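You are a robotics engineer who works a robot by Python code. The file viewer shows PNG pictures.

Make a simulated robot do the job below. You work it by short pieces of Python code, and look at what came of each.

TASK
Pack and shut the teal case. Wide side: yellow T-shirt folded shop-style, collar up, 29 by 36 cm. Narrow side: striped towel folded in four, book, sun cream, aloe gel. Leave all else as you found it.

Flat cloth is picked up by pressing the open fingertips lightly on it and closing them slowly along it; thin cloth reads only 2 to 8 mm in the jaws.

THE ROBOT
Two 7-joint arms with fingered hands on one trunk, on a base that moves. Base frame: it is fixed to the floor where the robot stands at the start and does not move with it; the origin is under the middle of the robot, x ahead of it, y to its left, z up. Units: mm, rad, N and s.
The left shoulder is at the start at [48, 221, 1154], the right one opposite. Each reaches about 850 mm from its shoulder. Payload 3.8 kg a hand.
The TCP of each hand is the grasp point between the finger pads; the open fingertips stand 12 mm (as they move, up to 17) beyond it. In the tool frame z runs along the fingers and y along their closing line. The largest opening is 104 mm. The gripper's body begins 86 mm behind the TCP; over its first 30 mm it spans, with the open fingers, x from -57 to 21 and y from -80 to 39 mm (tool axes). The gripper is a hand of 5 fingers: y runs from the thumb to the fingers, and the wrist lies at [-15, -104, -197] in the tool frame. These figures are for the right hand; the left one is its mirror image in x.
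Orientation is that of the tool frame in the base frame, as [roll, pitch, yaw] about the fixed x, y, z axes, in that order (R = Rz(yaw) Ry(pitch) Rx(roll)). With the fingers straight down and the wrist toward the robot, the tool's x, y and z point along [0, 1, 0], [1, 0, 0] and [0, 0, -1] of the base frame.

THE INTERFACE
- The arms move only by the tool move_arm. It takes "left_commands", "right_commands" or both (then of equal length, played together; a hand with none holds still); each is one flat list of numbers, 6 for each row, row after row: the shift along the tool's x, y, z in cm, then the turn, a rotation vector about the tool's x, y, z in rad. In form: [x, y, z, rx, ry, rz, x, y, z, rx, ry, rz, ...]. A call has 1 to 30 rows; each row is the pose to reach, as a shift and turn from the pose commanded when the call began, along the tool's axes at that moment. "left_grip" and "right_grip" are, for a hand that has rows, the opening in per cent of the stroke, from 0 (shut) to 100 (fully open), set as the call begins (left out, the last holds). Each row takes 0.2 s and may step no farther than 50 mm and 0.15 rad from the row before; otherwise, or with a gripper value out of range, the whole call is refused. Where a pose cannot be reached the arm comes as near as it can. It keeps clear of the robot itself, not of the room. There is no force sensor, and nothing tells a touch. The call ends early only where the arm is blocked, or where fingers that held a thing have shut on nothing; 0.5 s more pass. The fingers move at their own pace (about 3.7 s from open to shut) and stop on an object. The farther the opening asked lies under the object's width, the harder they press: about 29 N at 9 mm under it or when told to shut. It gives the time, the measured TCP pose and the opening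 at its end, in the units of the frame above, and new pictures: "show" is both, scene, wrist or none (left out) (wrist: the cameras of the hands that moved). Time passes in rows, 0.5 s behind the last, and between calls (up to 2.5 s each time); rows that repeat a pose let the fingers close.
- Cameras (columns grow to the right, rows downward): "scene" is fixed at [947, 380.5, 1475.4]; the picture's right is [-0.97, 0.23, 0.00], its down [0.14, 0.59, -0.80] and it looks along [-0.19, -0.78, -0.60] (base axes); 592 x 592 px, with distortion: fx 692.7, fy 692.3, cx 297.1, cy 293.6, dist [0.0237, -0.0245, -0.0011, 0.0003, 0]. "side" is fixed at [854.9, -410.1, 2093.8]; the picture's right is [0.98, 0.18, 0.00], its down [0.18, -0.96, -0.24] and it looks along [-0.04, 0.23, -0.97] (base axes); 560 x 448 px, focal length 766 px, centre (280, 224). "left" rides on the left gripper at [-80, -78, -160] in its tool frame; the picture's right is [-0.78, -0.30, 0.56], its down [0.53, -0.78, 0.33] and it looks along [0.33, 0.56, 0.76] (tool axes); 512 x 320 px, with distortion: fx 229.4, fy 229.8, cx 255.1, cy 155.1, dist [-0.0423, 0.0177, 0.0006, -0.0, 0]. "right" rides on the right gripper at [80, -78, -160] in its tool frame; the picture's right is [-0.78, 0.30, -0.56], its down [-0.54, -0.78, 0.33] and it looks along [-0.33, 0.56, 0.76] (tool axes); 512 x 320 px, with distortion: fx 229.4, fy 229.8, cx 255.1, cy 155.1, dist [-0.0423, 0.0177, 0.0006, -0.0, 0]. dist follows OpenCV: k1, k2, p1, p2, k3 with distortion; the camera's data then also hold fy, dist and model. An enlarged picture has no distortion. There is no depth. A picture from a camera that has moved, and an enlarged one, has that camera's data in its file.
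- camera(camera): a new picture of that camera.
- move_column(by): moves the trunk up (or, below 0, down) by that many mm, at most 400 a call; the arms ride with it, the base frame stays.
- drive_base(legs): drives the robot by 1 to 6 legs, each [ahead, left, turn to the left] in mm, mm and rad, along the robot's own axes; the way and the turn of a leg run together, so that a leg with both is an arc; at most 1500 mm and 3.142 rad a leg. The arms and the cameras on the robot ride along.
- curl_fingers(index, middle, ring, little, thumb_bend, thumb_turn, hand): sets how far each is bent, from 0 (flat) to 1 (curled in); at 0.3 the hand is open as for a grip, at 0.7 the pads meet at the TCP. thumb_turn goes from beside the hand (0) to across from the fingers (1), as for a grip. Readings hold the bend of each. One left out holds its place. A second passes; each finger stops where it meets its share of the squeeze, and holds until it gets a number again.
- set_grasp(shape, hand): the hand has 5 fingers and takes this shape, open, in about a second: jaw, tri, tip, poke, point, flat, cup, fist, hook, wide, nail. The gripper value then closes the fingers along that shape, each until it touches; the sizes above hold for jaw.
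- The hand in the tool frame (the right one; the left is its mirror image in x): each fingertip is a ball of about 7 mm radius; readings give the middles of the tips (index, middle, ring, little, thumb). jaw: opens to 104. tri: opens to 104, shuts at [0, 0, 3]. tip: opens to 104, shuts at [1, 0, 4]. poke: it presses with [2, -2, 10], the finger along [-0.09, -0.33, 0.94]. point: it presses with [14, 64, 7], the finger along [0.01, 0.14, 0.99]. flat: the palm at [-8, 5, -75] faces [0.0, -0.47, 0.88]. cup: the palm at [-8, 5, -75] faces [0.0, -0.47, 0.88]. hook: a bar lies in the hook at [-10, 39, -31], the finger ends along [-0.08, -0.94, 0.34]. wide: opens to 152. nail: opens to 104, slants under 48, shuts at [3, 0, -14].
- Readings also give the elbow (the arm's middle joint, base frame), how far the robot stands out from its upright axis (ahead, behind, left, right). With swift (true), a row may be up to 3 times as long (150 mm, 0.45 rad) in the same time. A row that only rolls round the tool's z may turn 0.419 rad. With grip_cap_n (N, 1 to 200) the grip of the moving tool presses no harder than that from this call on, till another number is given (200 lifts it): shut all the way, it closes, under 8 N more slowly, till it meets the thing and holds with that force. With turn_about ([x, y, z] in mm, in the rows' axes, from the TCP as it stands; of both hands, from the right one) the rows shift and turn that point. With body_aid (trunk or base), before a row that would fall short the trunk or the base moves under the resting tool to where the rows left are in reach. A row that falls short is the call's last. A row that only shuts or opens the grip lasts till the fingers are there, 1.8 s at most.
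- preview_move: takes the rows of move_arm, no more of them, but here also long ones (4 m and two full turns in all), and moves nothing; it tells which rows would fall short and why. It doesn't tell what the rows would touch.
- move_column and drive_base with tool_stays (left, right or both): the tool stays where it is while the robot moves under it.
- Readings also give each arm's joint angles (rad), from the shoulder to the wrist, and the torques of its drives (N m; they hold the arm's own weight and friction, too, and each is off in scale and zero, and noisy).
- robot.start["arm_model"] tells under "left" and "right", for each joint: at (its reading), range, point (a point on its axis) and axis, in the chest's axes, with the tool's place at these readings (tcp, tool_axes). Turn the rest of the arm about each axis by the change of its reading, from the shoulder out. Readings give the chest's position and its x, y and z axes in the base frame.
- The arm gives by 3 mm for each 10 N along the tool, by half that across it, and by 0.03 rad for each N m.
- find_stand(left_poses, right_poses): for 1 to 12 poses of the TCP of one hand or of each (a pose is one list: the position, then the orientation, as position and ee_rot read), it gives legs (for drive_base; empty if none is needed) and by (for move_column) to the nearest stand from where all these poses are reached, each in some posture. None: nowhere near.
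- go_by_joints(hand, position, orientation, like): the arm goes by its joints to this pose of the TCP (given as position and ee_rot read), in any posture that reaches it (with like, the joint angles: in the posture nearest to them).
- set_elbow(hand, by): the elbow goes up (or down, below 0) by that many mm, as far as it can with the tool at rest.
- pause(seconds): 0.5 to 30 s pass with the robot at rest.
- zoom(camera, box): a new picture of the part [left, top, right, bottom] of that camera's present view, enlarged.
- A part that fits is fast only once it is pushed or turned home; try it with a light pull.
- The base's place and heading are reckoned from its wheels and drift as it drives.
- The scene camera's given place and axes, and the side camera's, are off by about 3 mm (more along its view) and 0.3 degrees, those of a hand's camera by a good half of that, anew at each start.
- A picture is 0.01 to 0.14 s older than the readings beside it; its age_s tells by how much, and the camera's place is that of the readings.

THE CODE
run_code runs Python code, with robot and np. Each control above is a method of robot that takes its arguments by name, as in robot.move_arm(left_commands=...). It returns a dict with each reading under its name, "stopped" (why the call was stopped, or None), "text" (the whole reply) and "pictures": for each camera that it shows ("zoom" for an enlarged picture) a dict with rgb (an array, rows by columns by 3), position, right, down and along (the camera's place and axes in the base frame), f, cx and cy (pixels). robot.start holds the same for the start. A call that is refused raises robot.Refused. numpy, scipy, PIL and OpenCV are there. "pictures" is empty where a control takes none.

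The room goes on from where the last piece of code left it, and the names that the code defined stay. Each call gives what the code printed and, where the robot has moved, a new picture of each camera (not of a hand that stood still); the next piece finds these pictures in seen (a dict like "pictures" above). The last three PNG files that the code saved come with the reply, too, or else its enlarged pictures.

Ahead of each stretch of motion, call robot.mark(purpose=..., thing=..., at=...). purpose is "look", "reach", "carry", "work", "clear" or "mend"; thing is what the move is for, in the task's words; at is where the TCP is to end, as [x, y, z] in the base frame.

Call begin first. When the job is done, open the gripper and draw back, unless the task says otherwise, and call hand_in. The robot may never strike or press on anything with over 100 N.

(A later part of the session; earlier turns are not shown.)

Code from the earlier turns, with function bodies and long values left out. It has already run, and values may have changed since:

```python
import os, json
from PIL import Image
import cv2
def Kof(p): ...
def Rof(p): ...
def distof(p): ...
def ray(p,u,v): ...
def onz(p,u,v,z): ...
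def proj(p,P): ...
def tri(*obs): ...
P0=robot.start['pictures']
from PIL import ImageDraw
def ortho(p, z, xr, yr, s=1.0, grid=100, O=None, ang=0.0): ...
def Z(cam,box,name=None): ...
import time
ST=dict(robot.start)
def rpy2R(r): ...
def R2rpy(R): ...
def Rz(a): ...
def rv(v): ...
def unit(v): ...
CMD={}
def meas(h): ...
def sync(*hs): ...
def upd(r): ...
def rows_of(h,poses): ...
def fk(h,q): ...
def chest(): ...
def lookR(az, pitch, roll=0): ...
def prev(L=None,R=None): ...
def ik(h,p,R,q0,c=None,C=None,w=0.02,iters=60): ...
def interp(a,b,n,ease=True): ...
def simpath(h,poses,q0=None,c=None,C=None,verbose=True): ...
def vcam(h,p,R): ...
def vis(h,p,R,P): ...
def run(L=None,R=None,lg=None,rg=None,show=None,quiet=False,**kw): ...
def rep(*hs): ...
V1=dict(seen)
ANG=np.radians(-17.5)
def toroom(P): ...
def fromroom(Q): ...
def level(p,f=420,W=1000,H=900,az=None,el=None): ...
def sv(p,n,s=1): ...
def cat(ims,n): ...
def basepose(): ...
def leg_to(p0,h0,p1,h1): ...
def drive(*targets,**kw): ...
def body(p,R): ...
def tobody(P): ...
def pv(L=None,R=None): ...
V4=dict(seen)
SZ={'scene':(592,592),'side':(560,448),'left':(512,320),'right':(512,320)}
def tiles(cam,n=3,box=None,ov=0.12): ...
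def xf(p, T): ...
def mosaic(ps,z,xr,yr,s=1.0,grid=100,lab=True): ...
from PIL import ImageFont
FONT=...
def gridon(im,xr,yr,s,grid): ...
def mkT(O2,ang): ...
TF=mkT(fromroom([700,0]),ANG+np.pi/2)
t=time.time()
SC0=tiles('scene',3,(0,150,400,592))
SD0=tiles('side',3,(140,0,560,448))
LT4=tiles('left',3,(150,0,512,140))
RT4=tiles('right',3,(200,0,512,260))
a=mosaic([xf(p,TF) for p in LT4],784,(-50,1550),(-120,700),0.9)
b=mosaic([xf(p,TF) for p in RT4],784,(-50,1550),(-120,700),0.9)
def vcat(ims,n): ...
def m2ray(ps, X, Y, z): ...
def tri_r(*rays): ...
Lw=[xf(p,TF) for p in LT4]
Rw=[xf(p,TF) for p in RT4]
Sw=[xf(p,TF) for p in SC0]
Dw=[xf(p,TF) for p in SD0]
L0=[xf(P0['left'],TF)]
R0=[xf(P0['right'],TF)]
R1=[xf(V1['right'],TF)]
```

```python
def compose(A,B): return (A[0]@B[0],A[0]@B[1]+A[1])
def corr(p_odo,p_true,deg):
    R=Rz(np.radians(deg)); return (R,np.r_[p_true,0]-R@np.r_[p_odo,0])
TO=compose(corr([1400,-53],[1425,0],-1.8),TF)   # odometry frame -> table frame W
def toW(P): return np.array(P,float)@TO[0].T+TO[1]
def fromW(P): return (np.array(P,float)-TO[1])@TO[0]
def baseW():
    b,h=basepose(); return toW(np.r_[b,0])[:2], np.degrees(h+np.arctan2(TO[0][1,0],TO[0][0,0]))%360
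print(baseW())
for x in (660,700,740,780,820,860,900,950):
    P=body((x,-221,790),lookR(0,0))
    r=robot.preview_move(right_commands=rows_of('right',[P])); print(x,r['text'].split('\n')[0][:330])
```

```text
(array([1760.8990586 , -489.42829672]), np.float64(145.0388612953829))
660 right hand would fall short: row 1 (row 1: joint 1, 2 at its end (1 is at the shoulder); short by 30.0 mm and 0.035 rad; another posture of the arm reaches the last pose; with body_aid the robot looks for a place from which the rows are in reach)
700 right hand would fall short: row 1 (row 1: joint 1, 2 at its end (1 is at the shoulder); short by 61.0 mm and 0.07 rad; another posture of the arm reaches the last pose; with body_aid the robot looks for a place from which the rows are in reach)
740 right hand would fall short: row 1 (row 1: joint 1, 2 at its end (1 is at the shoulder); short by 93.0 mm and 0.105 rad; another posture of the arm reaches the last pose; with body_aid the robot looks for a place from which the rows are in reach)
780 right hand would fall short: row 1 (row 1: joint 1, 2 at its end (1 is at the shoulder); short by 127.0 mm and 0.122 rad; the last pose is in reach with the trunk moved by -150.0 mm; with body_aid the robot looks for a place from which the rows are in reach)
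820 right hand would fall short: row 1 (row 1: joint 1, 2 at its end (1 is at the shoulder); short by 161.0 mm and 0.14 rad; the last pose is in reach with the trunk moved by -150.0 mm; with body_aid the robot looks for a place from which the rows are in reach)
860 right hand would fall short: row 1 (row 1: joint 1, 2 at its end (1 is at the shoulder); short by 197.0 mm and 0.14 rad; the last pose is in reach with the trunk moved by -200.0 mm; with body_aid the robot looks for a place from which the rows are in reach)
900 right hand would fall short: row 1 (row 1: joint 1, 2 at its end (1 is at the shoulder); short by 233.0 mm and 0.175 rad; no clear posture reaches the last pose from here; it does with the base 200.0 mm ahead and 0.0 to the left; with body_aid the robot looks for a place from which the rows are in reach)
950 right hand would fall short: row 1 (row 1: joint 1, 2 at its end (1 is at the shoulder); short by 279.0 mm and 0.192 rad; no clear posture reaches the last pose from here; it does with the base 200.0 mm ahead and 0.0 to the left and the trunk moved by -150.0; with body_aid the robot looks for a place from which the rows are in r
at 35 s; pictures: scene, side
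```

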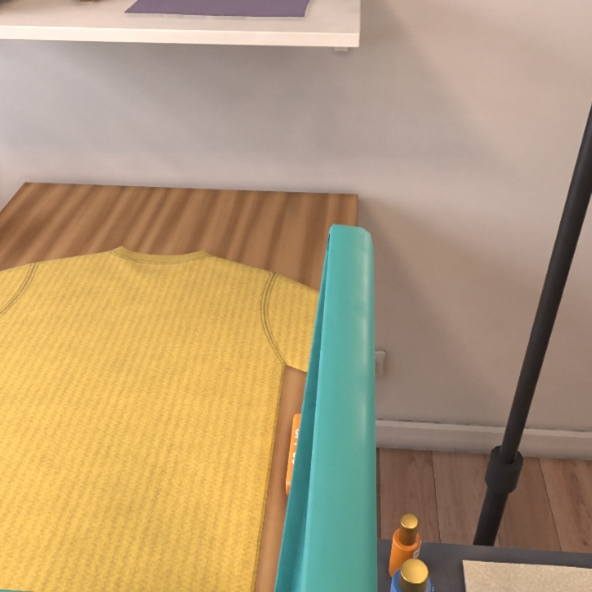

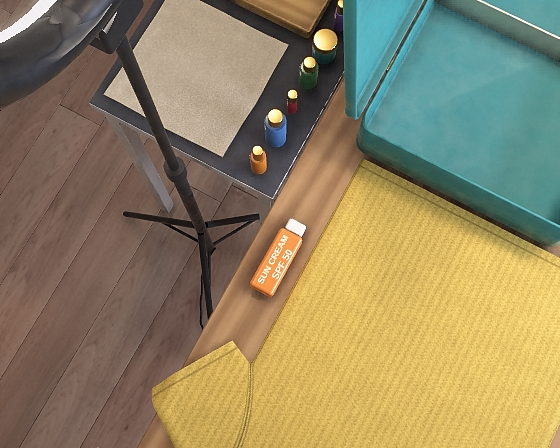

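```python
Gb=np.array([body((x,0,z),np.eye(3))[0] for x in range(0,401,50) for z in range(500,1001,50)])
res=[]
for w in [(330,450,1150),(380,400,1150),(400,330,1150),(300,500,1100),(430,280,1180)]:
  for az in (-50,-70,-90,-110):
    for pt in (0,15,30):
        R=lookR(np.radians(az),np.radians(pt)); p=np.array(w)-R@np.array([15,-104,-197]); P=body(p,R)
        v=vis('left',*P,Gb).mean()
        if v>0.6:
            q,wo,pts=simpath('left',interp(CMD['left'],P,8),verbose=False)
            res.append((round(v,2),w,az,pt,p.round(),np.round(wo,2),q.round(2),tobody(pts[3]).round()))
res.sort(key=lambda t:-t[0])
for t in res: 
    if t[5][0]<5: print(*t)
```

```text
0.98 (330, 450, 1150) -90 30 [ 315.  261. 1031.] [0.09 0.  ] [ 2.5   1.88 -2.24  2.08  2.54 -1.41 -1.29] [  10.  506. 1093.]
0.96 (300, 500, 1100) -90 30 [285. 311. 981.] [0.09 0.  ] [ 2.45  2.06 -2.25  2.02  2.45 -1.58 -1.42] [ -27.  490. 1061.]
0.94 (430, 280, 1180) -110 15 [ 364.  143. 1017.] [0.18 0.  ] [ 2.15  1.19 -2.    1.99  2.6  -1.21 -1.38] [ 171.  483. 1200.]
0.93 (400, 330, 1150) -110 30 [ 321.  158. 1031.] [0.19 0.  ] [ 2.25  1.38 -2.17  2.06  2.81 -1.26 -1.55] [ 122.  503. 1181.]
0.91 (330, 450, 1150) -90 15 [315. 299. 987.] [0.09 0.  ] [ 2.41  1.87 -2.18  2.08  2.31 -1.46 -1.28] [   9.  508. 1101.]
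0.91 (380, 400, 1150) -110 30 [ 301.  228. 1031.] [0.14 0.  ] [ 2.41  1.59 -2.28  2.03  2.73 -1.49 -1.54] [  71.  514. 1151.]
0.9 (400, 330, 1150) -110 15 [334. 193. 987.] [0.16 0.  ] [ 2.24  1.38 -2.16  2.06  2.53 -1.28 -1.46] [ 121.  504. 1180.]
0.9 (430, 280, 1180) -110 30 [ 351.  108. 1061.] [0.07 0.  ] [ 2.04  1.21 -1.87  1.99  2.83 -1.18 -1.44] [ 171.  484. 1188.]
0.89 (380, 400, 1150) -110 15 [314. 263. 987.] [0.12 0.  ] [ 2.35  1.59 -2.22  2.03  2.46 -1.5  -1.52] [  71.  514. 1151.]
0.88 (380, 400, 1150) -90 15 [365. 249. 987.] [0.17 0.  ] [ 2.33  1.59 -2.2   2.03  2.42 -1.23 -1.29] [  71.  514. 1151.]
0.87 (300, 500, 1100) -90 15 [285. 349. 937.] [0.1 0. ] [ 2.36  2.02 -2.2   2.02  2.22 -1.58 -1.45] [ -28.  494. 1076.]
0.83 (380, 400, 1150) -90 30 [ 365.  211. 1031.] [0.2 0. ] [ 2.38  1.59 -2.25  2.03  2.69 -1.17 -1.39] [  71.  514. 1151.]
0.82 (330, 450, 1150) -110 15 [264. 313. 987.] [0.12 0.  ] [ 2.41  1.86 -2.18  2.08  2.36 -1.73 -1.49] [   9.  508. 1101.]
0.81 (400, 330, 1150) -90 15 [385. 179. 987.] [0.1 0. ] [ 2.2   1.39 -2.12  2.06  2.46 -1.01 -1.21] [ 121.  504. 1178.]
0.81 (430, 280, 1180) -110 0 [380. 187. 983.] [0.11 0.  ] [ 2.19  1.18 -2.05  1.99  2.35 -1.26 -1.3 ] [ 171.  482. 1205.]
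0.8 (330, 450, 1150) -110 30 [ 251.  278. 1031.] [0.14 0.  ] [ 2.49  1.88 -2.24  2.08  2.61 -1.72 -1.43] [  10.  506. 1093.]
0.79 (400, 330, 1150) -110 0 [350. 237. 953.] [0.11 0.  ] [ 2.25  1.38 -2.16  2.06  2.27 -1.31 -1.39] [ 121.  504. 1181.]
0.78 (300, 500, 1100) -110 15 [234. 363. 937.] [0.16 0.  ] [ 2.34  2.02 -2.19  2.02  2.23 -1.85 -1.67] [ -29.  495. 1078.]
0.77 (430, 280, 1180) -90 0 [415. 176. 983.] [0.17 0.  ] [ 2.19  1.18 -2.04  1.99  2.25 -1.07 -0.98] [ 171.  482. 1205.]
0.76 (330, 450, 1150) -110 0 [280. 357. 953.] [0.11 0.  ] [ 2.36  1.85 -2.14  2.08  2.11 -1.73 -1.55] [   9.  508. 1106.]
0.76 (380, 400, 1150) -110 0 [330. 307. 953.] [0.1 0. ] [ 2.32  1.59 -2.2   2.03  2.2  -1.51 -1.5 ] [  71.  514. 1151.]
0.74 (330, 450, 1150) -90 0 [315. 346. 953.] [0.19 0.  ] [ 2.36  1.86 -2.14  2.08  2.07 -1.53 -1.27] [   9.  508. 1106.]
0.73 (400, 330, 1150) -90 0 [385. 226. 953.] [0.14 0.  ] [ 2.24  1.38 -2.16  2.06  2.19 -1.12 -1.08] [ 121.  504. 1180.]
0.72 (300, 500, 1100) -110 30 [221. 328. 981.] [0.18 0.  ] [ 2.43  2.05 -2.24  2.02  2.48 -1.89 -1.56] [ -27.  491. 1065.]
0.71 (380, 400, 1150) -90 0 [365. 296. 953.] [0.18 0.  ] [ 2.32  1.59 -2.19  2.03  2.16 -1.31 -1.21] [  71.  514. 1151.]
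0.69 (430, 280, 1180) -90 15 [ 415.  129. 1017.] [0.1 0. ] [ 2.12  1.2  -1.96  1.99  2.48 -0.96 -1.1 ] [ 171.  483. 1197.]
0.67 (300, 500, 1100) -110 0 [250. 407. 903.] [0.14 0.  ] [ 2.28  2.   -2.15  2.02  1.98 -1.78 -1.75] [ -29.  497. 1087.]
0.66 (330, 450, 1150) -70 15 [368. 303. 987.] [0.1 0. ] [ 2.41  1.86 -2.17  2.09  2.2  -1.21 -1.04] [   9.  508. 1102.]
0.66 (300, 500, 1100) -70 15 [338. 353. 937.] [0.15 0.  ] [ 2.37  2.03 -2.2   2.02  2.16 -1.31 -1.23] [ -29.  494. 1075.]
0.66 (300, 500, 1100) -90 0 [285. 396. 903.] [0.08 0.  ] [ 2.29  2.   -2.15  2.02  1.99 -1.58 -1.47] [ -29.  496. 1085.]
0.65 (400, 330, 1150) -90 30 [ 385.  141. 1031.] [0.12 0.  ] [ 2.18  1.39 -2.09  2.06  2.75 -0.94 -1.38] [ 121.  504. 1177.]
0.65 (300, 500, 1100) -70 30 [350. 318. 981.] [0.18 0.  ] [ 2.47  2.06 -2.26  2.02  2.36 -1.27 -1.26] [ -27.  489. 1059.]
at 35 s; pictures: none, as the robot has not moved
```

```python
Lp=body((365,249,987),lookR(np.radians(-90),np.radians(15)))
Rp=body((545,-270,1010),lookR(np.radians(15),np.radians(10)))
L=interp(CMD['left'],Lp,13);R=interp(CMD['right'],Rp,13)
if pv(L,R):
    robot.mark(purpose='look',thing='clearance between trunk and table',at=list(Lp[0]))
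    run(L,R)
    r=upd(robot.set_elbow(hand='right',by=-200)); print(r['stopped']); rep('right'); print(ST['stands out'],ST['chest position'])
    V5=robot.camera(camera='left')['pictures']['left']
    def profile(p,yb=0,xr=(-400,600),zr=(0,1500),s=0.7):
        b,h=basepose(); Rm=np.array([[1,0,0],[0,0,1],[0,-1,0.]])@Rz(-h)
        T=(Rm,-Rm@np.r_[b,0])
        return mosaic([xf(q,T) for q in (p if isinstance(p,list) else [p])],-yb,xr,zr,s)
    cat([level(V5,350,850,850),profile(V5)],'a.png')
```

```text
left p [2106.5   60.9  987.4] err [-0.2  0.2  0.4] 0.004 w 103.7 q [ 2.24  1.59 -2.11  2.03  2.42 -1.23 -1.28] elb [2502.9, 43.1, 1150.8] t 37.7
right p [1638.8  348.2 1010.5] err [0.3 0.2 0.5] 0.003 w 103.7 q [-0.22  2.29  0.16  2.01  1.57 -0.32  0.69] elb [1843.1, 732.9, 1327.1] t 37.7
{"left joints allow a turn about the tool's z of": [2.269, -1.222], "right joints allow a turn about the tool's z of": [0.0, 0.0]}
None
right p [1639.1  348.2 1010.4] err [0.6 0.2 0.4] 0.003 w 103.7 q [-1.09  1.8   1.3   2.02  1.27 -0.85  0.55] elb [1807.1, 781.9, 1175.9] t 39.8
[620.0, 370.0, 580.0, 570.0] [2225.2, 479.9, 1157.5]
at 40 s; pictures: scene, right, left, side, a.png
```

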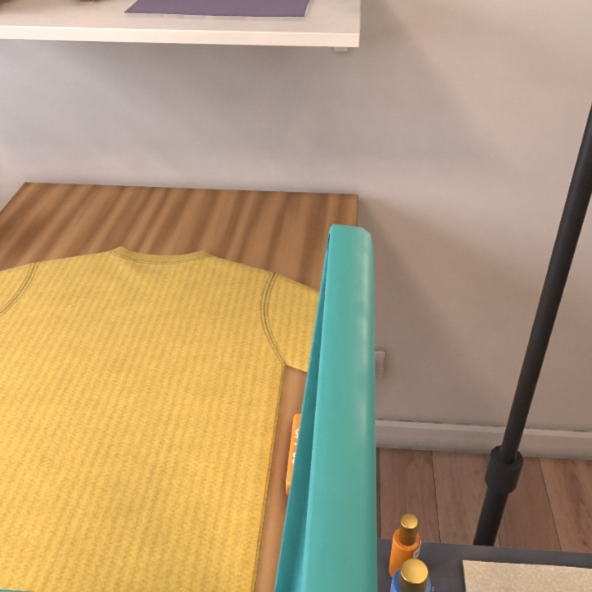

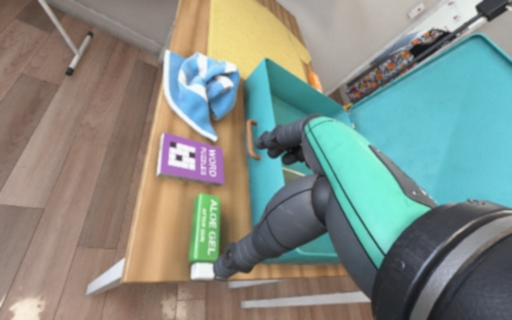

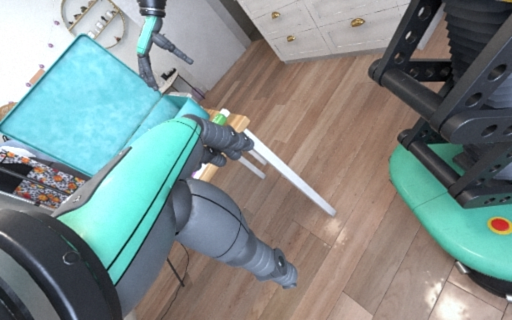

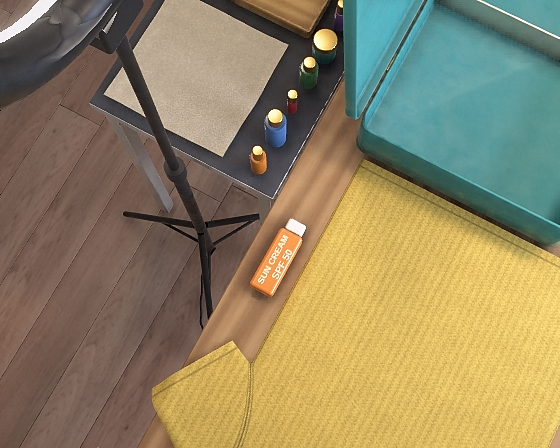

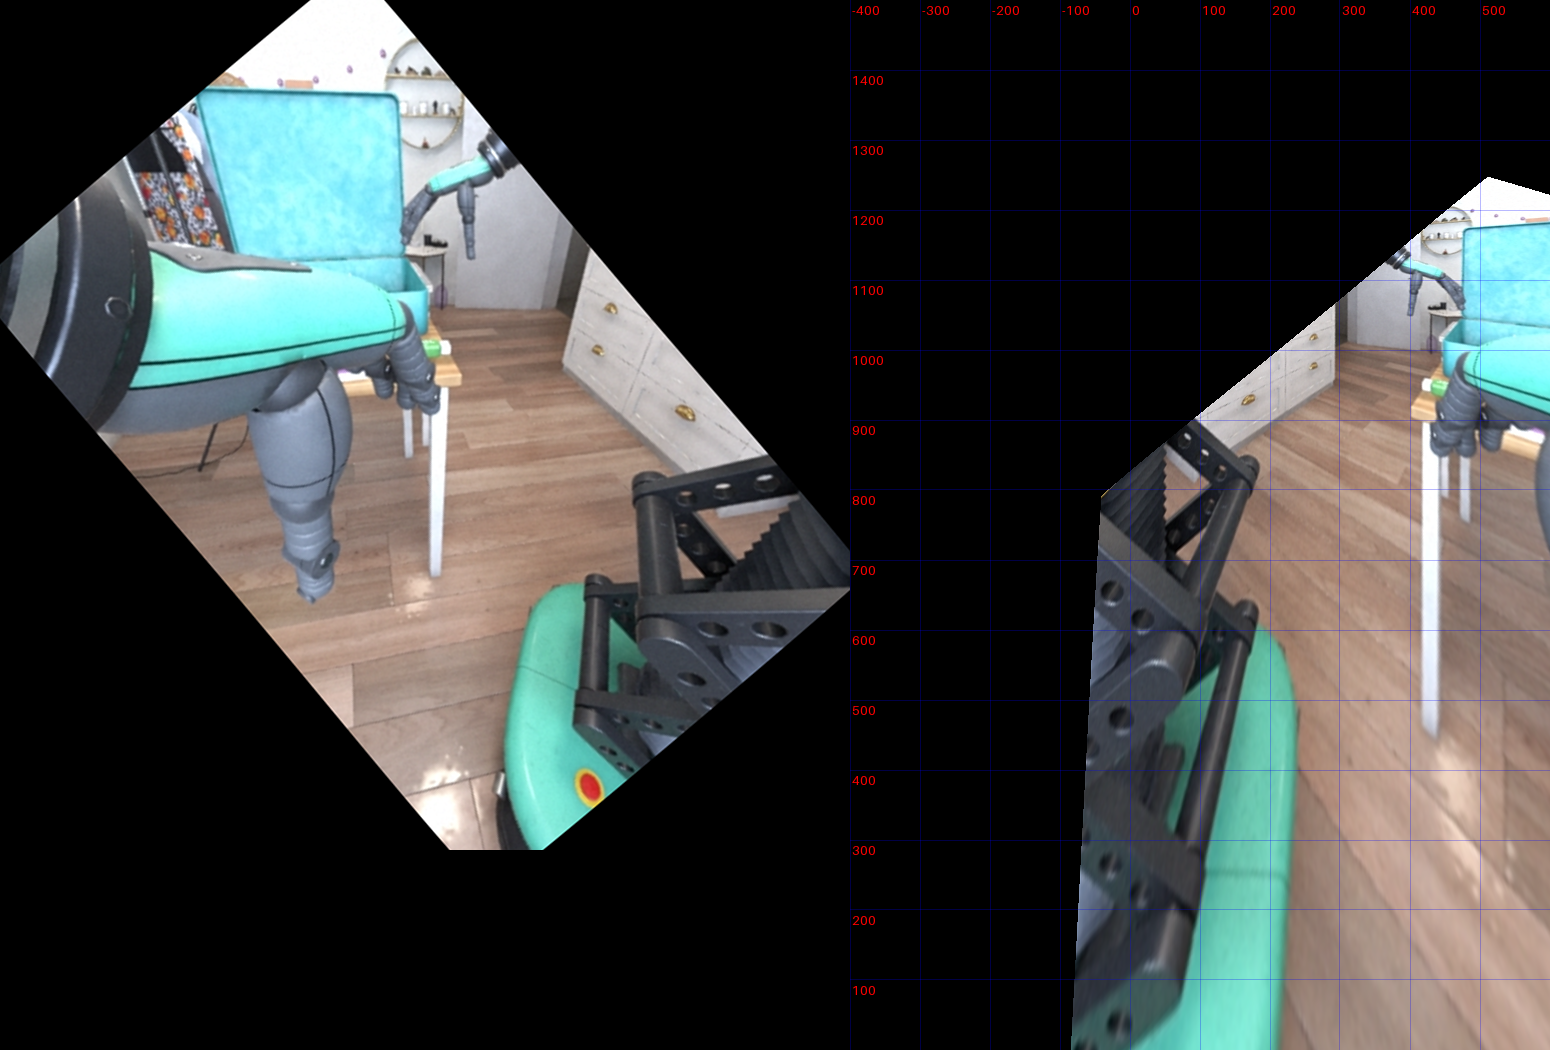

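```python
def chestB():
    c,C=chest(); b,h=basepose(); return tobody(c).round(1),R2rpy(Rz(-h)@C).round(3)
print(chestB(),ST['trunk travel left (down, up)'],ST['robot x, y, heading'])
print(tobody(ST['right_elbow']).round(),tobody(ST['left_elbow']).round())
def swivel_solutions(h,p,R,c=None,C=None,n=40,seed=0):
    rng=np.random.default_rng(seed); out=[]
    for i in range(n):
        q0=np.array([rng.uniform(0,2.2),rng.uniform(0.1,1.4),rng.uniform(-2,0.3),rng.uniform(0.5,2),rng.uniform(-1.5,2),rng.uniform(-1.8,-0.3),rng.uniform(-1.5,1.5)])
        q,e,a,pts=ik(h,p,R,q0,c,C)
        if e<1.5 and a<0.01: out.append((q,pts))
    out.sort(key=lambda t:t[1][3][2]); return out
for q,pts in swivel_solutions('right',*CMD['right'],n=16): print(q.round(2),tobody(pts[3]).round())
```

```text
(array([ 7.7000e+00, -1.0000e-01,  1.1575e+03]), array([-0.   ,  0.136,  0.003])) [-232.0, 225.0] [2231.2, 484.7, -2.455]
[ 140. -499. 1176.] [  69.  513. 1149.]
[ 0.69  0.18  0.21  2.01  0.42 -1.81 -0.25] [ 222. -278.  923.]
[ 0.75 -0.04  0.32  2.01  0.21 -1.87 -0.45] [ 238. -218.  929.]
[ 0.66  0.35  0.12  2.01  0.56 -1.73 -0.11] [ 210. -323.  930.]
[ 0.64  0.56  0.02  2.01  0.72 -1.62  0.05] [ 194. -376.  950.]
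[ 0.89 -0.36  0.54  2.01 -0.13 -1.88 -0.78] [ 258. -132.  967.]
[ 0.9  -0.37  0.55  2.01 -0.14 -1.88 -0.79] [ 258. -130.  969.]
[ 0.64  0.7  -0.06  2.01  0.82 -1.53  0.14] [ 183. -407.  971.]
[ 0.89  1.18 -0.53  2.01  1.1  -1.16  0.4 ] [ 153. -485. 1078.]
[ 0.9   1.19 -0.55  2.01  1.11 -1.15  0.41] [ 152. -486. 1081.]
[ 0.99  1.24 -0.67  2.01  1.14 -1.1   0.43] [ 150. -490. 1096.]
[ 1.24  1.3  -0.95  2.01  1.19 -1.02  0.47] [ 146. -496. 1122.]
[ 1.49  1.34 -1.23  2.01  1.22 -0.96  0.5 ] [ 143. -498. 1141.]
[ 1.65  1.35 -1.41  2.01  1.23 -0.93  0.51] [ 142. -499. 1152.]
[ 1.68  1.35 -1.45  2.01  1.24 -0.92  0.52] [ 142. -499. 1154.]
[ 2.12  1.34 -1.93  2.01  1.28 -0.84  0.55] [ 140. -498. 1181.]
[ 2.65  1.21 -2.53  2.01 -1.77  0.67 -2.53] [ 138. -488. 1233.]
at 40 s; pictures: none, as the robot has not moved
```

```python
Rp=body((590,-260,1010),lookR(np.radians(10),np.radians(10)))
robot.mark(purpose='reach',thing='yellow T-shirt',at=list(Rp[0]))
r=upd(robot.go_by_joints(hand='right',position=[float(v) for v in Rp[0]],orientation=[float(v) for v in R2rpy(Rp[1])],like=[0.95,1.1,-0.6,1.85,1.1,-1.15,0.4])); CMD['right']=Rp; print(r['stopped']); rep('right')
r=upd(robot.move_column(by=-170,tool_stays='both')); print(r['stopped']); rep(); print(chestB(),ST['trunk travel left (down, up)'],ST['stands out'])
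print(tobody(ST['right_elbow']).round(),tobody(ST['left_elbow']).round())
V6=robot.camera(camera='left')['pictures']['left']
cat([profile(V6,0,(-200,400),(300,1200),1),profile(V6,-110,(-200,400),(300,1200),1),profile(V5,-110,(-200,400),(300,1200),1)],'a.png')
```

```text
None
right p [1609.9  312.1 1009.4] err [-0.2  0.3 -0.6] 0.002 w 103.7 q [ 1.01  1.   -0.62  1.86  0.95 -1.24  0.44] elb [1789.7, 714.0, 1062.9] t 44.1
None
left p [2106.7   61.1  988.1] err [-0.   0.4  1.1] 0.007 w 103.7 q [ 2.49  1.61 -1.45  2.05  2.63 -1.56 -0.82] elb [2457.0, 4.9, 968.0] t 47.4
right p [1609.9  311.5 1010.9] err [-0.2 -0.3  0.9] 0.002 w 103.7 q [ 1.7   0.9  -0.46  1.86  1.14 -1.77  0.44] elb [1711.1, 628.1, 929.0] t 47.4
(array([ 81.3,  -0. , 970.7]), array([-0.   ,  0.399,  0.003])) [-63.0, 394.0] [660.0, 370.0, 580.0, 520.0]
[ 311. -441.  929.] [130. 514. 968.]
at 47 s; pictures: scene, right, side, a.png
```

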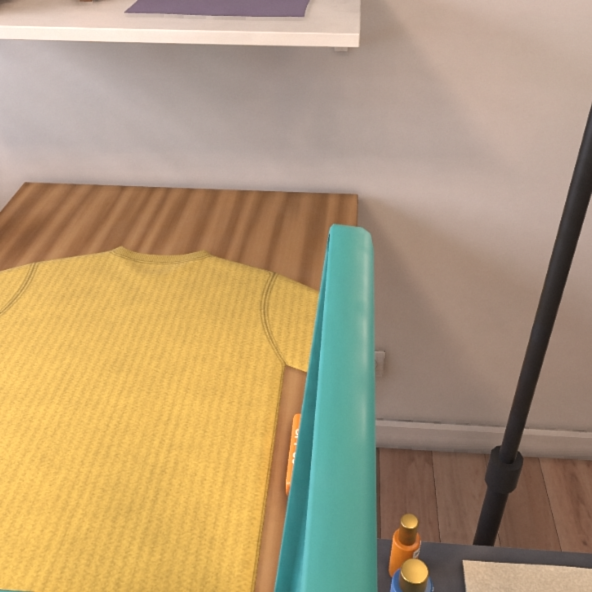

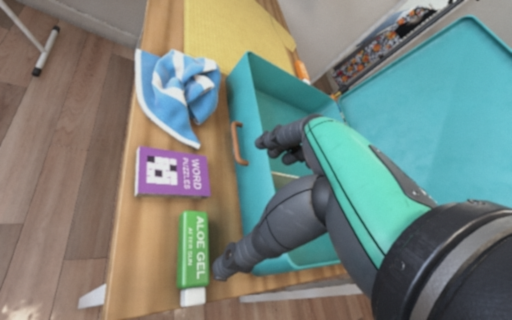

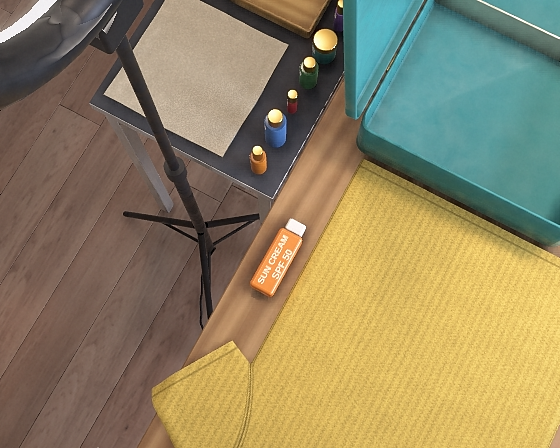

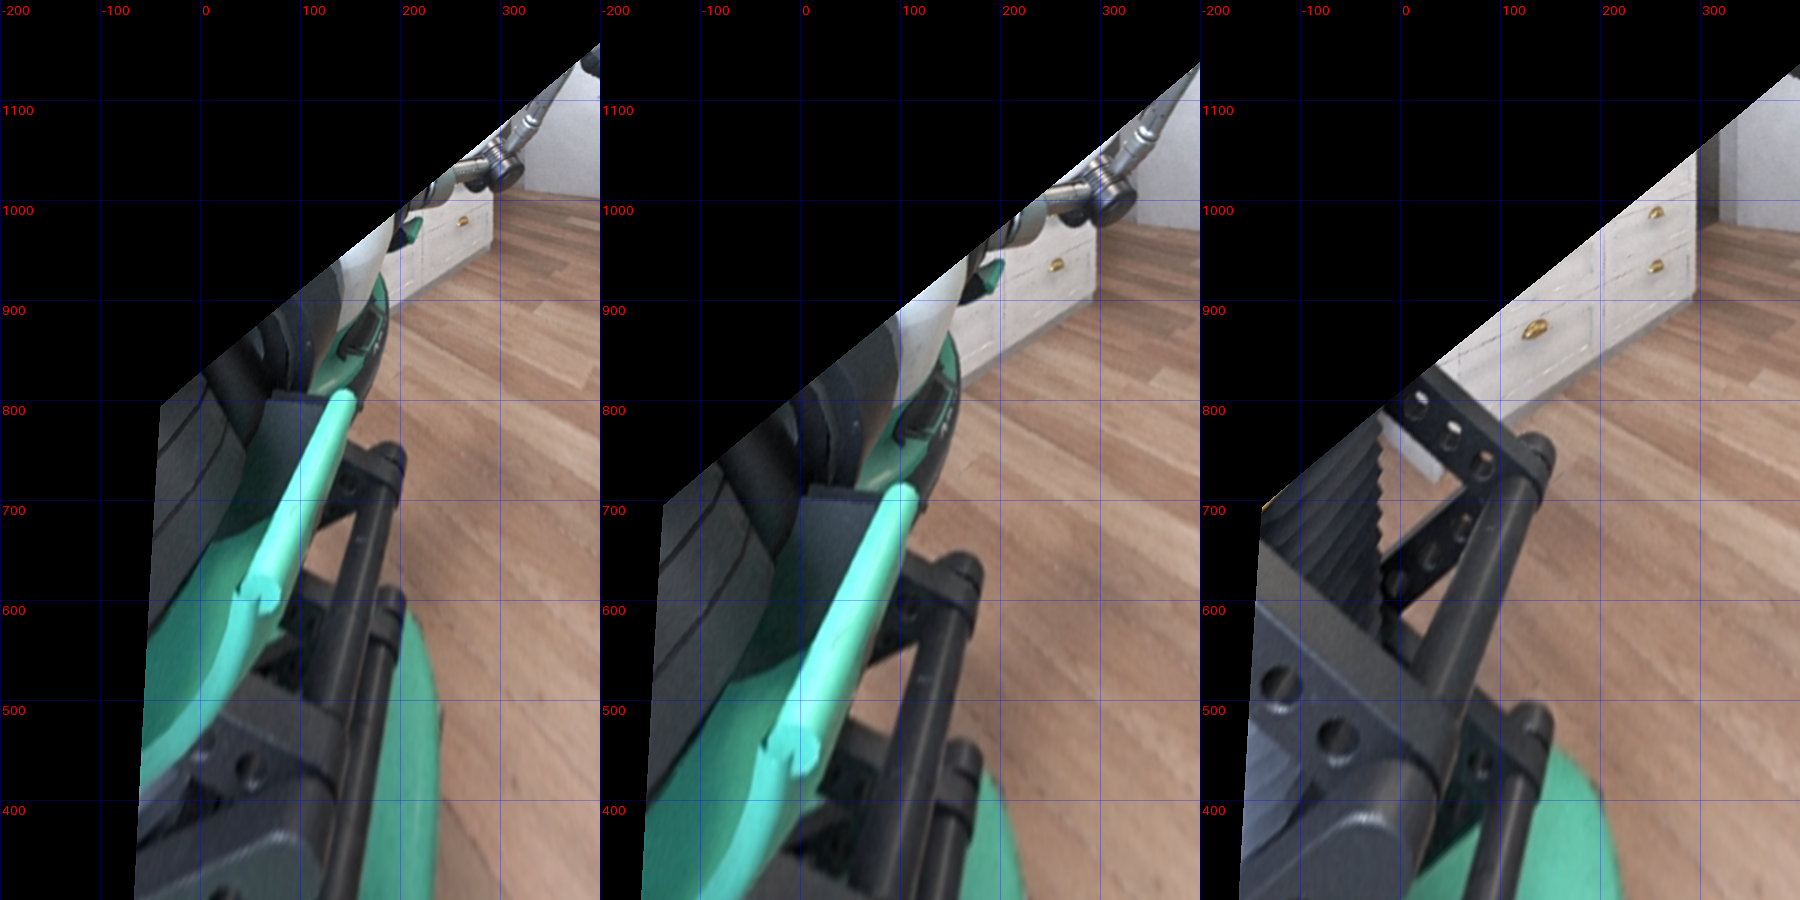

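```python
RT7=tiles('right',3,(80,0,512,320))
W7=[xf(p,TO) for p in RT7]; print(W7[0]['position'])
mosaic(W7,772,(700,1560),(-80,720),1.5,50).save('a.png')
mosaic(W7,772,(-50,950),(-500,720),1.0,100).save('b.png')
print('nose',tri((xf(P0['right'],TF),383,69),(xf(V1['right'],TF),443,180)))
```

```text
[1485.66148444  -54.58444225 1155.        ]
nose (array([304.9, 285.9, 942.9]), [6.2, 6.2])
at 47 s; pictures: a.png, b.png
```

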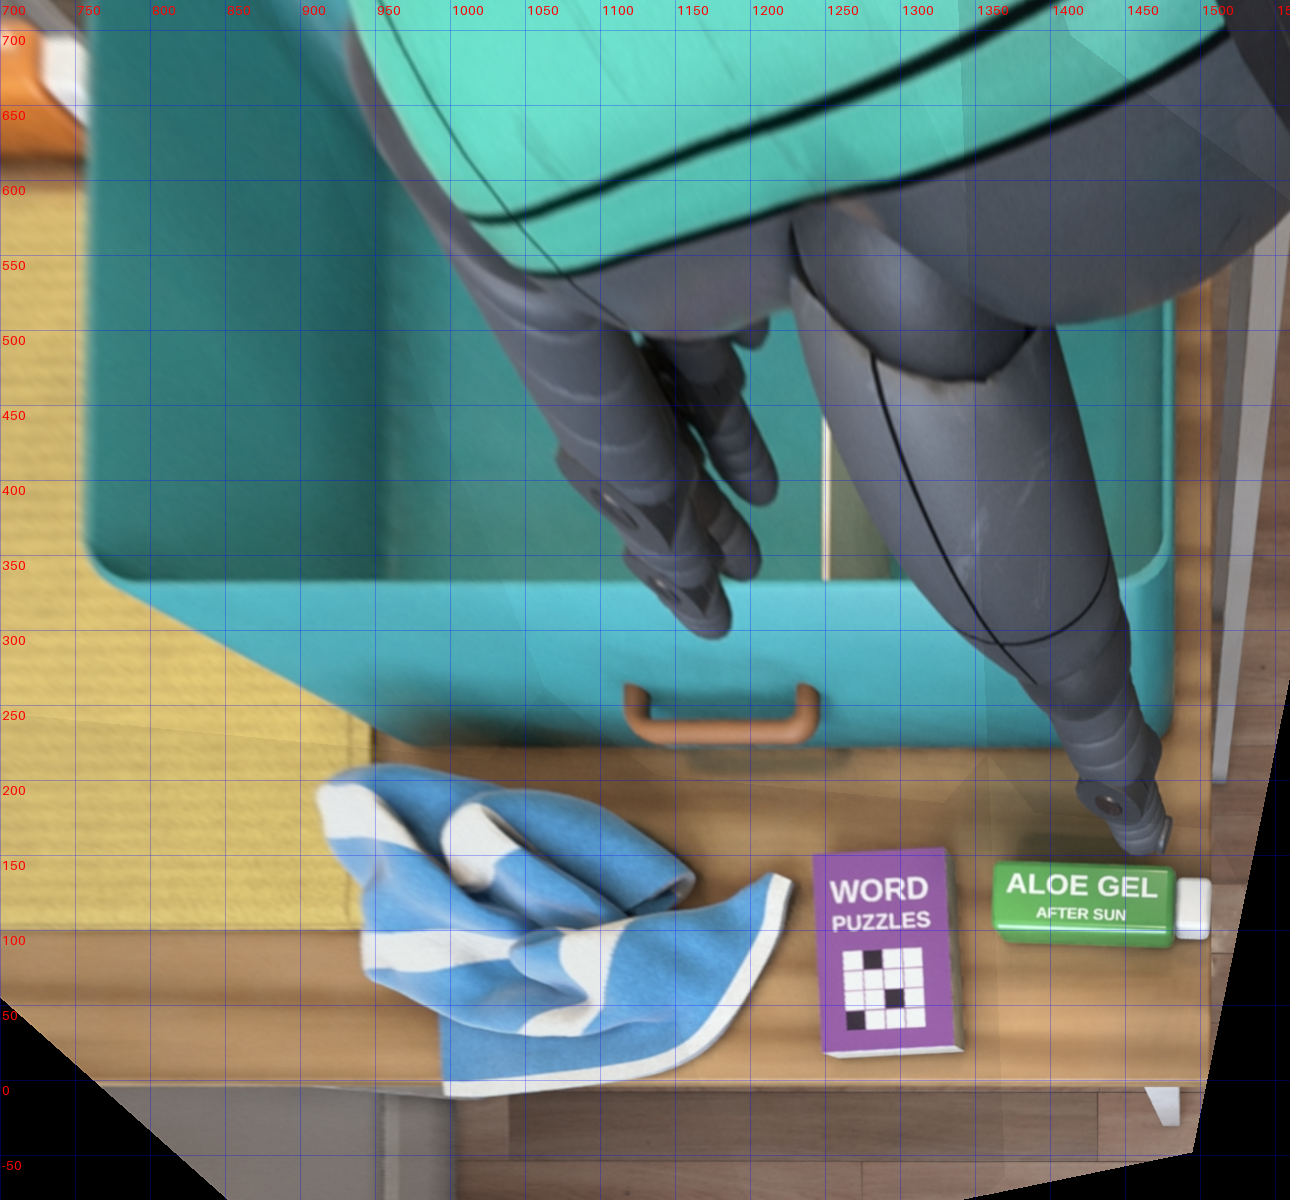

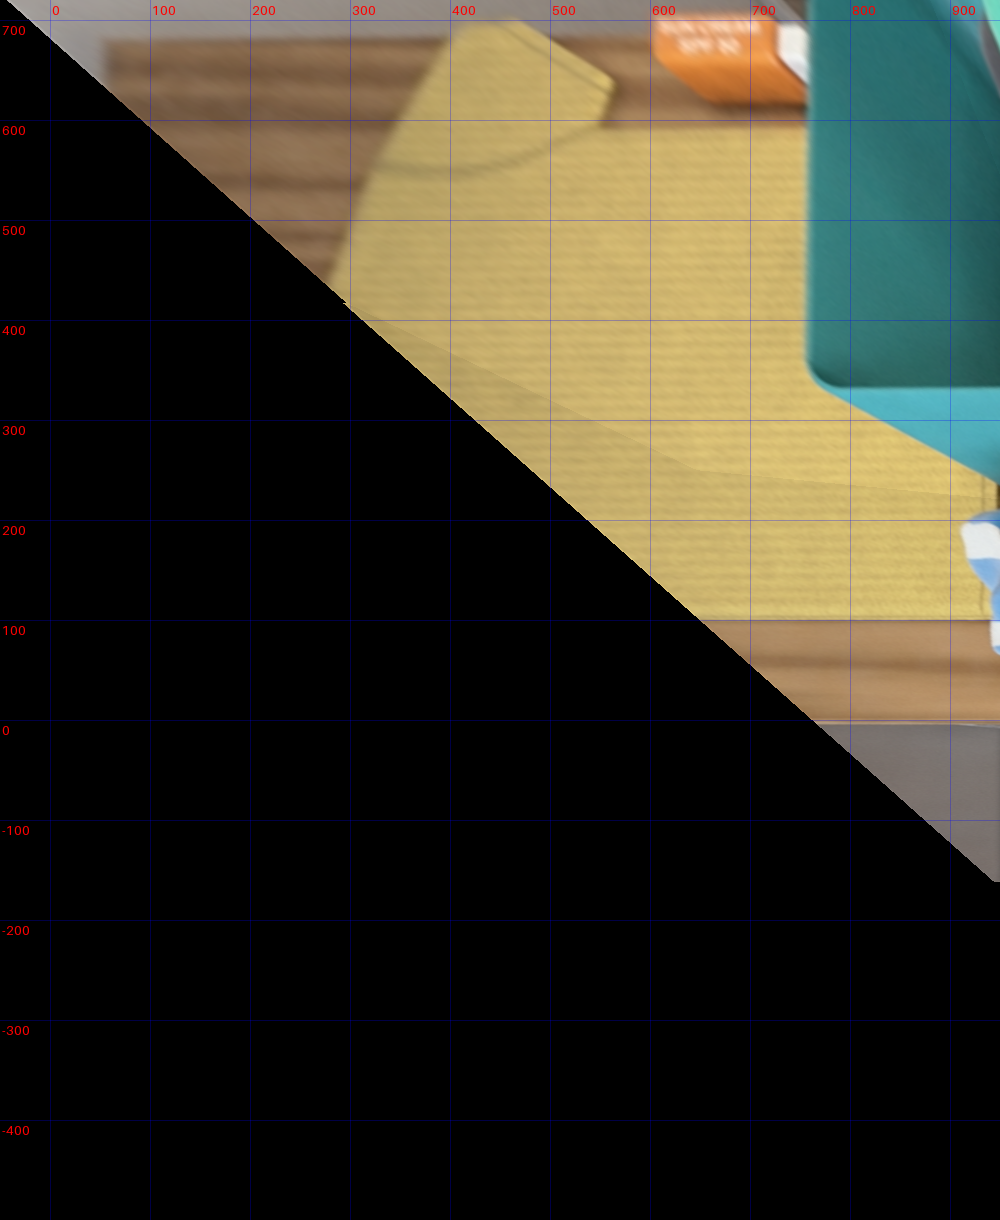

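```python
R7=xf(robot.camera(camera='right')['pictures']['right'],TO)
print('foot',onz(R7,35,74,15).round(),onz(R7,56,28,15).round())
Lp=body((570,215,1030),lookR(np.radians(0),np.radians(5)))
L=interp(CMD['left'],Lp,14); simpath('left',L)
def driveW(*targets,**kw):
    p,h=basepose(); legs=[]; dth=np.arctan2(TO[0][1,0],TO[0][0,0])
    for X,Y,hd in targets:
        p1=fromW([X,Y,0])[:2]; h1=h+((np.radians(hd)-dth-h+np.pi)%(2*np.pi)-np.pi); legs.append(leg_to(p,h,p1,h1)); p,h=p1,h1
    print('legs',np.round(legs,3).tolist())
    b0,h0=basepose(); keep={k:(tobody(v[0]),Rz(-h0)@v[1]) for k,v in CMD.items()}
    r=upd(robot.drive_base(legs=legs,**kw))
    ts=kw.get('tool_stays')
    for k in keep:
        if ts not in(k,'both'): sync(k)
    b,hd=baseW(); print('stopped',r['stopped'],'baseW',b.round(),round(hd,1),'t',ST['clock'])
    return r
if pv(L):
    robot.mark(purpose='reach',thing='yellow T-shirt',at=list(fromW([660,220,1030])))
    run(L); print(tobody(ST['left_elbow']).round())
    assert ST['left_elbow'][2]>935
    r=driveW((890,-370,90))
```

```text
foot [ 498. -323.   15.] [ 135. -323.   15.]
left q [ 2.62  1.01 -1.55  1.84  1.52 -1.53  0.83] err [0.01 0.  ] elbow [2317.  -30. 1065.] wrist [2030.   22. 1217.]
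left p [1927.4  -43.1 1030.8] err [ 0.7 -0.3  0.8] 0.004 w 103.7 q [ 2.61  1.   -1.52  1.84  1.51 -1.56  0.83] elb [2313.9, -31.0, 1061.9] t 50.7
{"left joints allow a turn about the tool's z of": [2.094, -1.571]}
[ 263.  451. 1062.]
legs [[528.397, 745.514, -0.961]]
stopped None baseW [ 882. -390.] 92.4 t 56.1
at 56 s; pictures: scene, right, left, side
```

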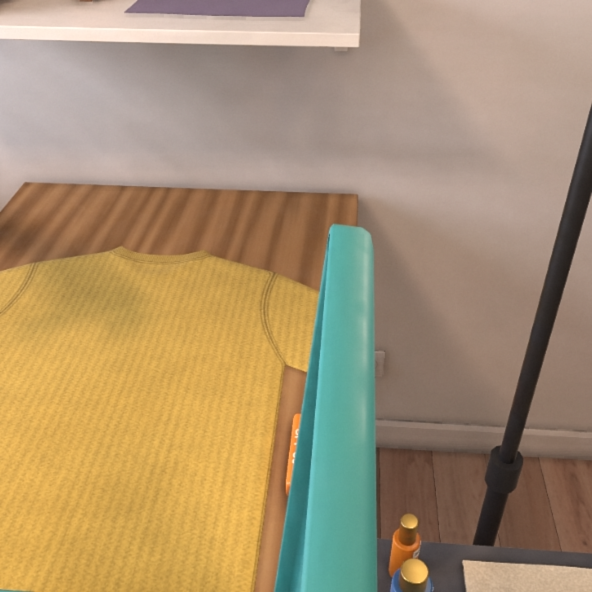

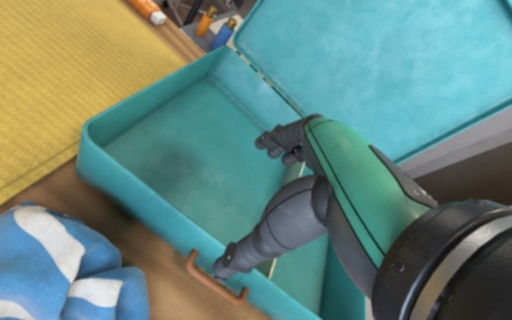

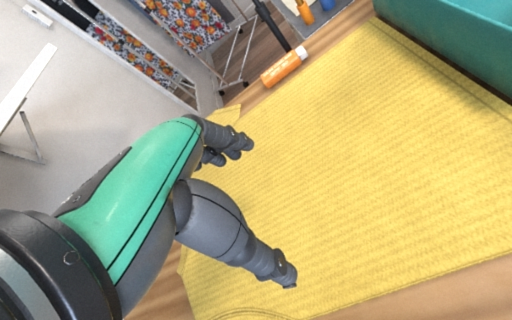

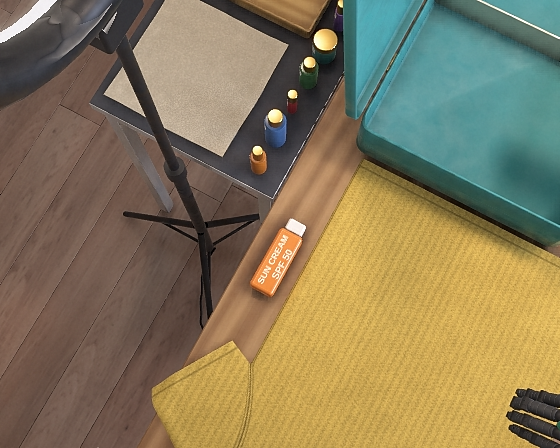

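```python
LT8=tiles('left',3,(100,0,512,320)); RT8=tiles('right',3,(0,0,400,320))
a=mosaic([xf(p,TO) for p in LT8],775,(200,1100),(-20,760),1.0,50); b=mosaic([xf(p,TO) for p in RT8],775,(600,1500),(-20,760),1.0,50)
cat([a,b],'a.png')
print(xf(LT8[0],TO)['position'],xf(RT8[0],TO)['position'])
for h in('left','right'): print(h,toW(ST[h+'_position']).round(),toW(ST[h+'_elbow']).round())
```

```text
[ 729.9838789   87.6348127 1184.1      ] [1061.66030486   94.648261   1154.5       ]
left [ 646.  176. 1031.] [ 419. -138. 1062.]
right [1119.  213. 1010.] [1308.  -57.  927.]
at 56 s; pictures: a.png
```

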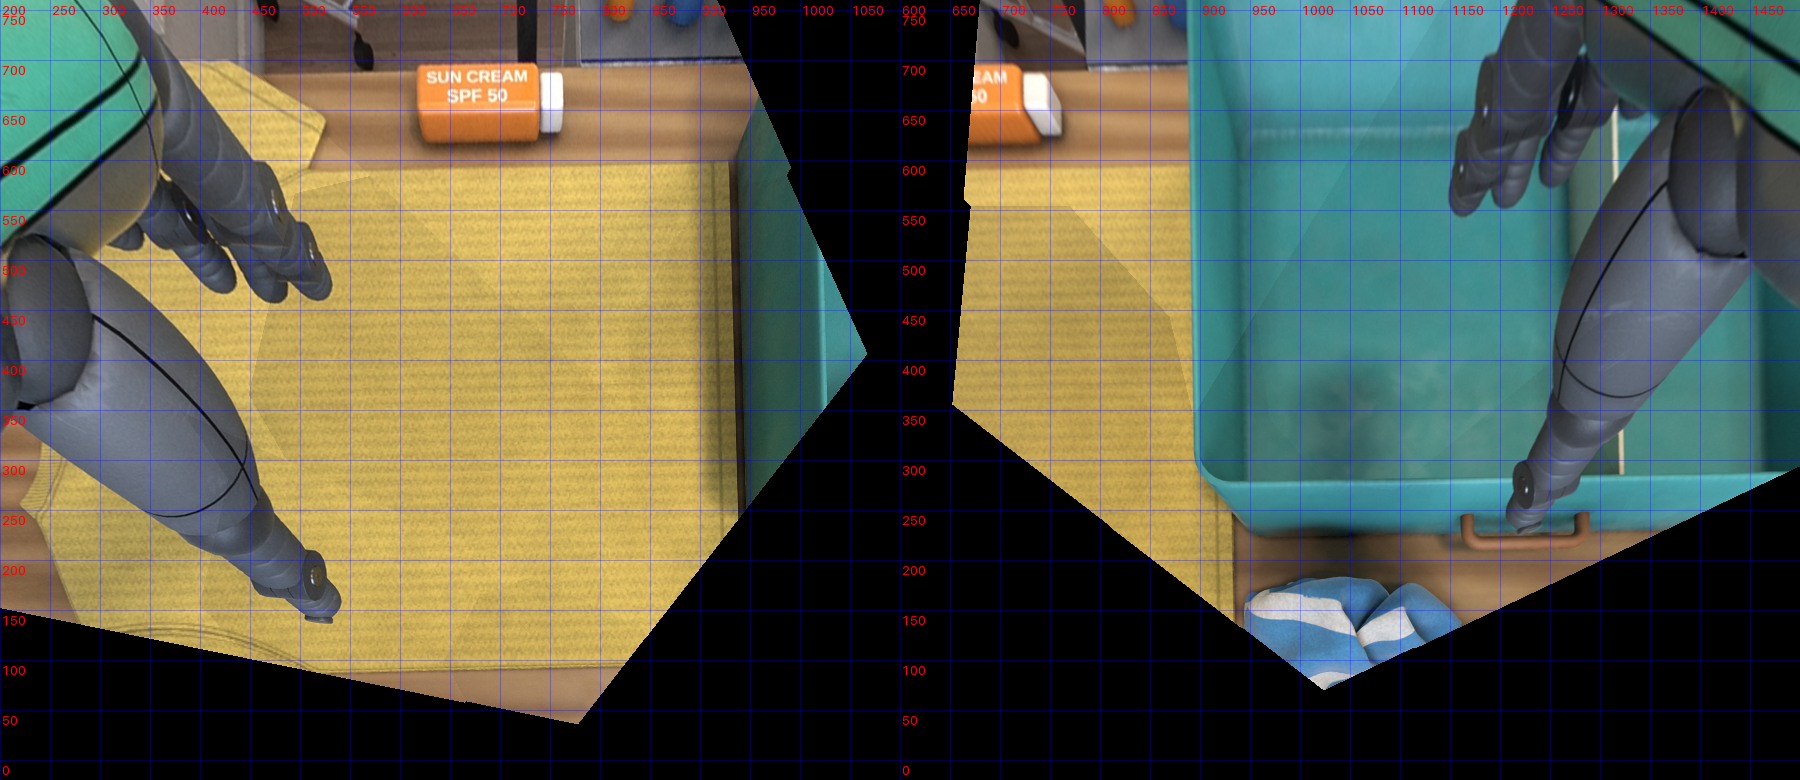

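```python
TO4=TO
TO=compose(corr([935.5,348],[941,342],-1.3),TO); print(baseW())
ims=[]
for z in (830,870):
    ims.append([mosaic([xf(P0['right'],TF)],z,(0,600),(-500,200),0.8,100),mosaic([xf(V1['right'],TF)],z,(0,600),(-500,200),0.8,100),mosaic([xf(p,TO4) for p in [V4['left']]],z,(0,600),(-500,200),0.8,100)])
cat(ims[0],'a.png');cat(ims[1],'b.png');vcat([Image.open('a.png'),Image.open('b.png')],'c.png'); os.remove('a.png');os.remove('b.png')
```

```text
(array([ 870.90530016, -394.30281266]), np.float64(91.13071838306958))
at 56 s; pictures: c.png
```

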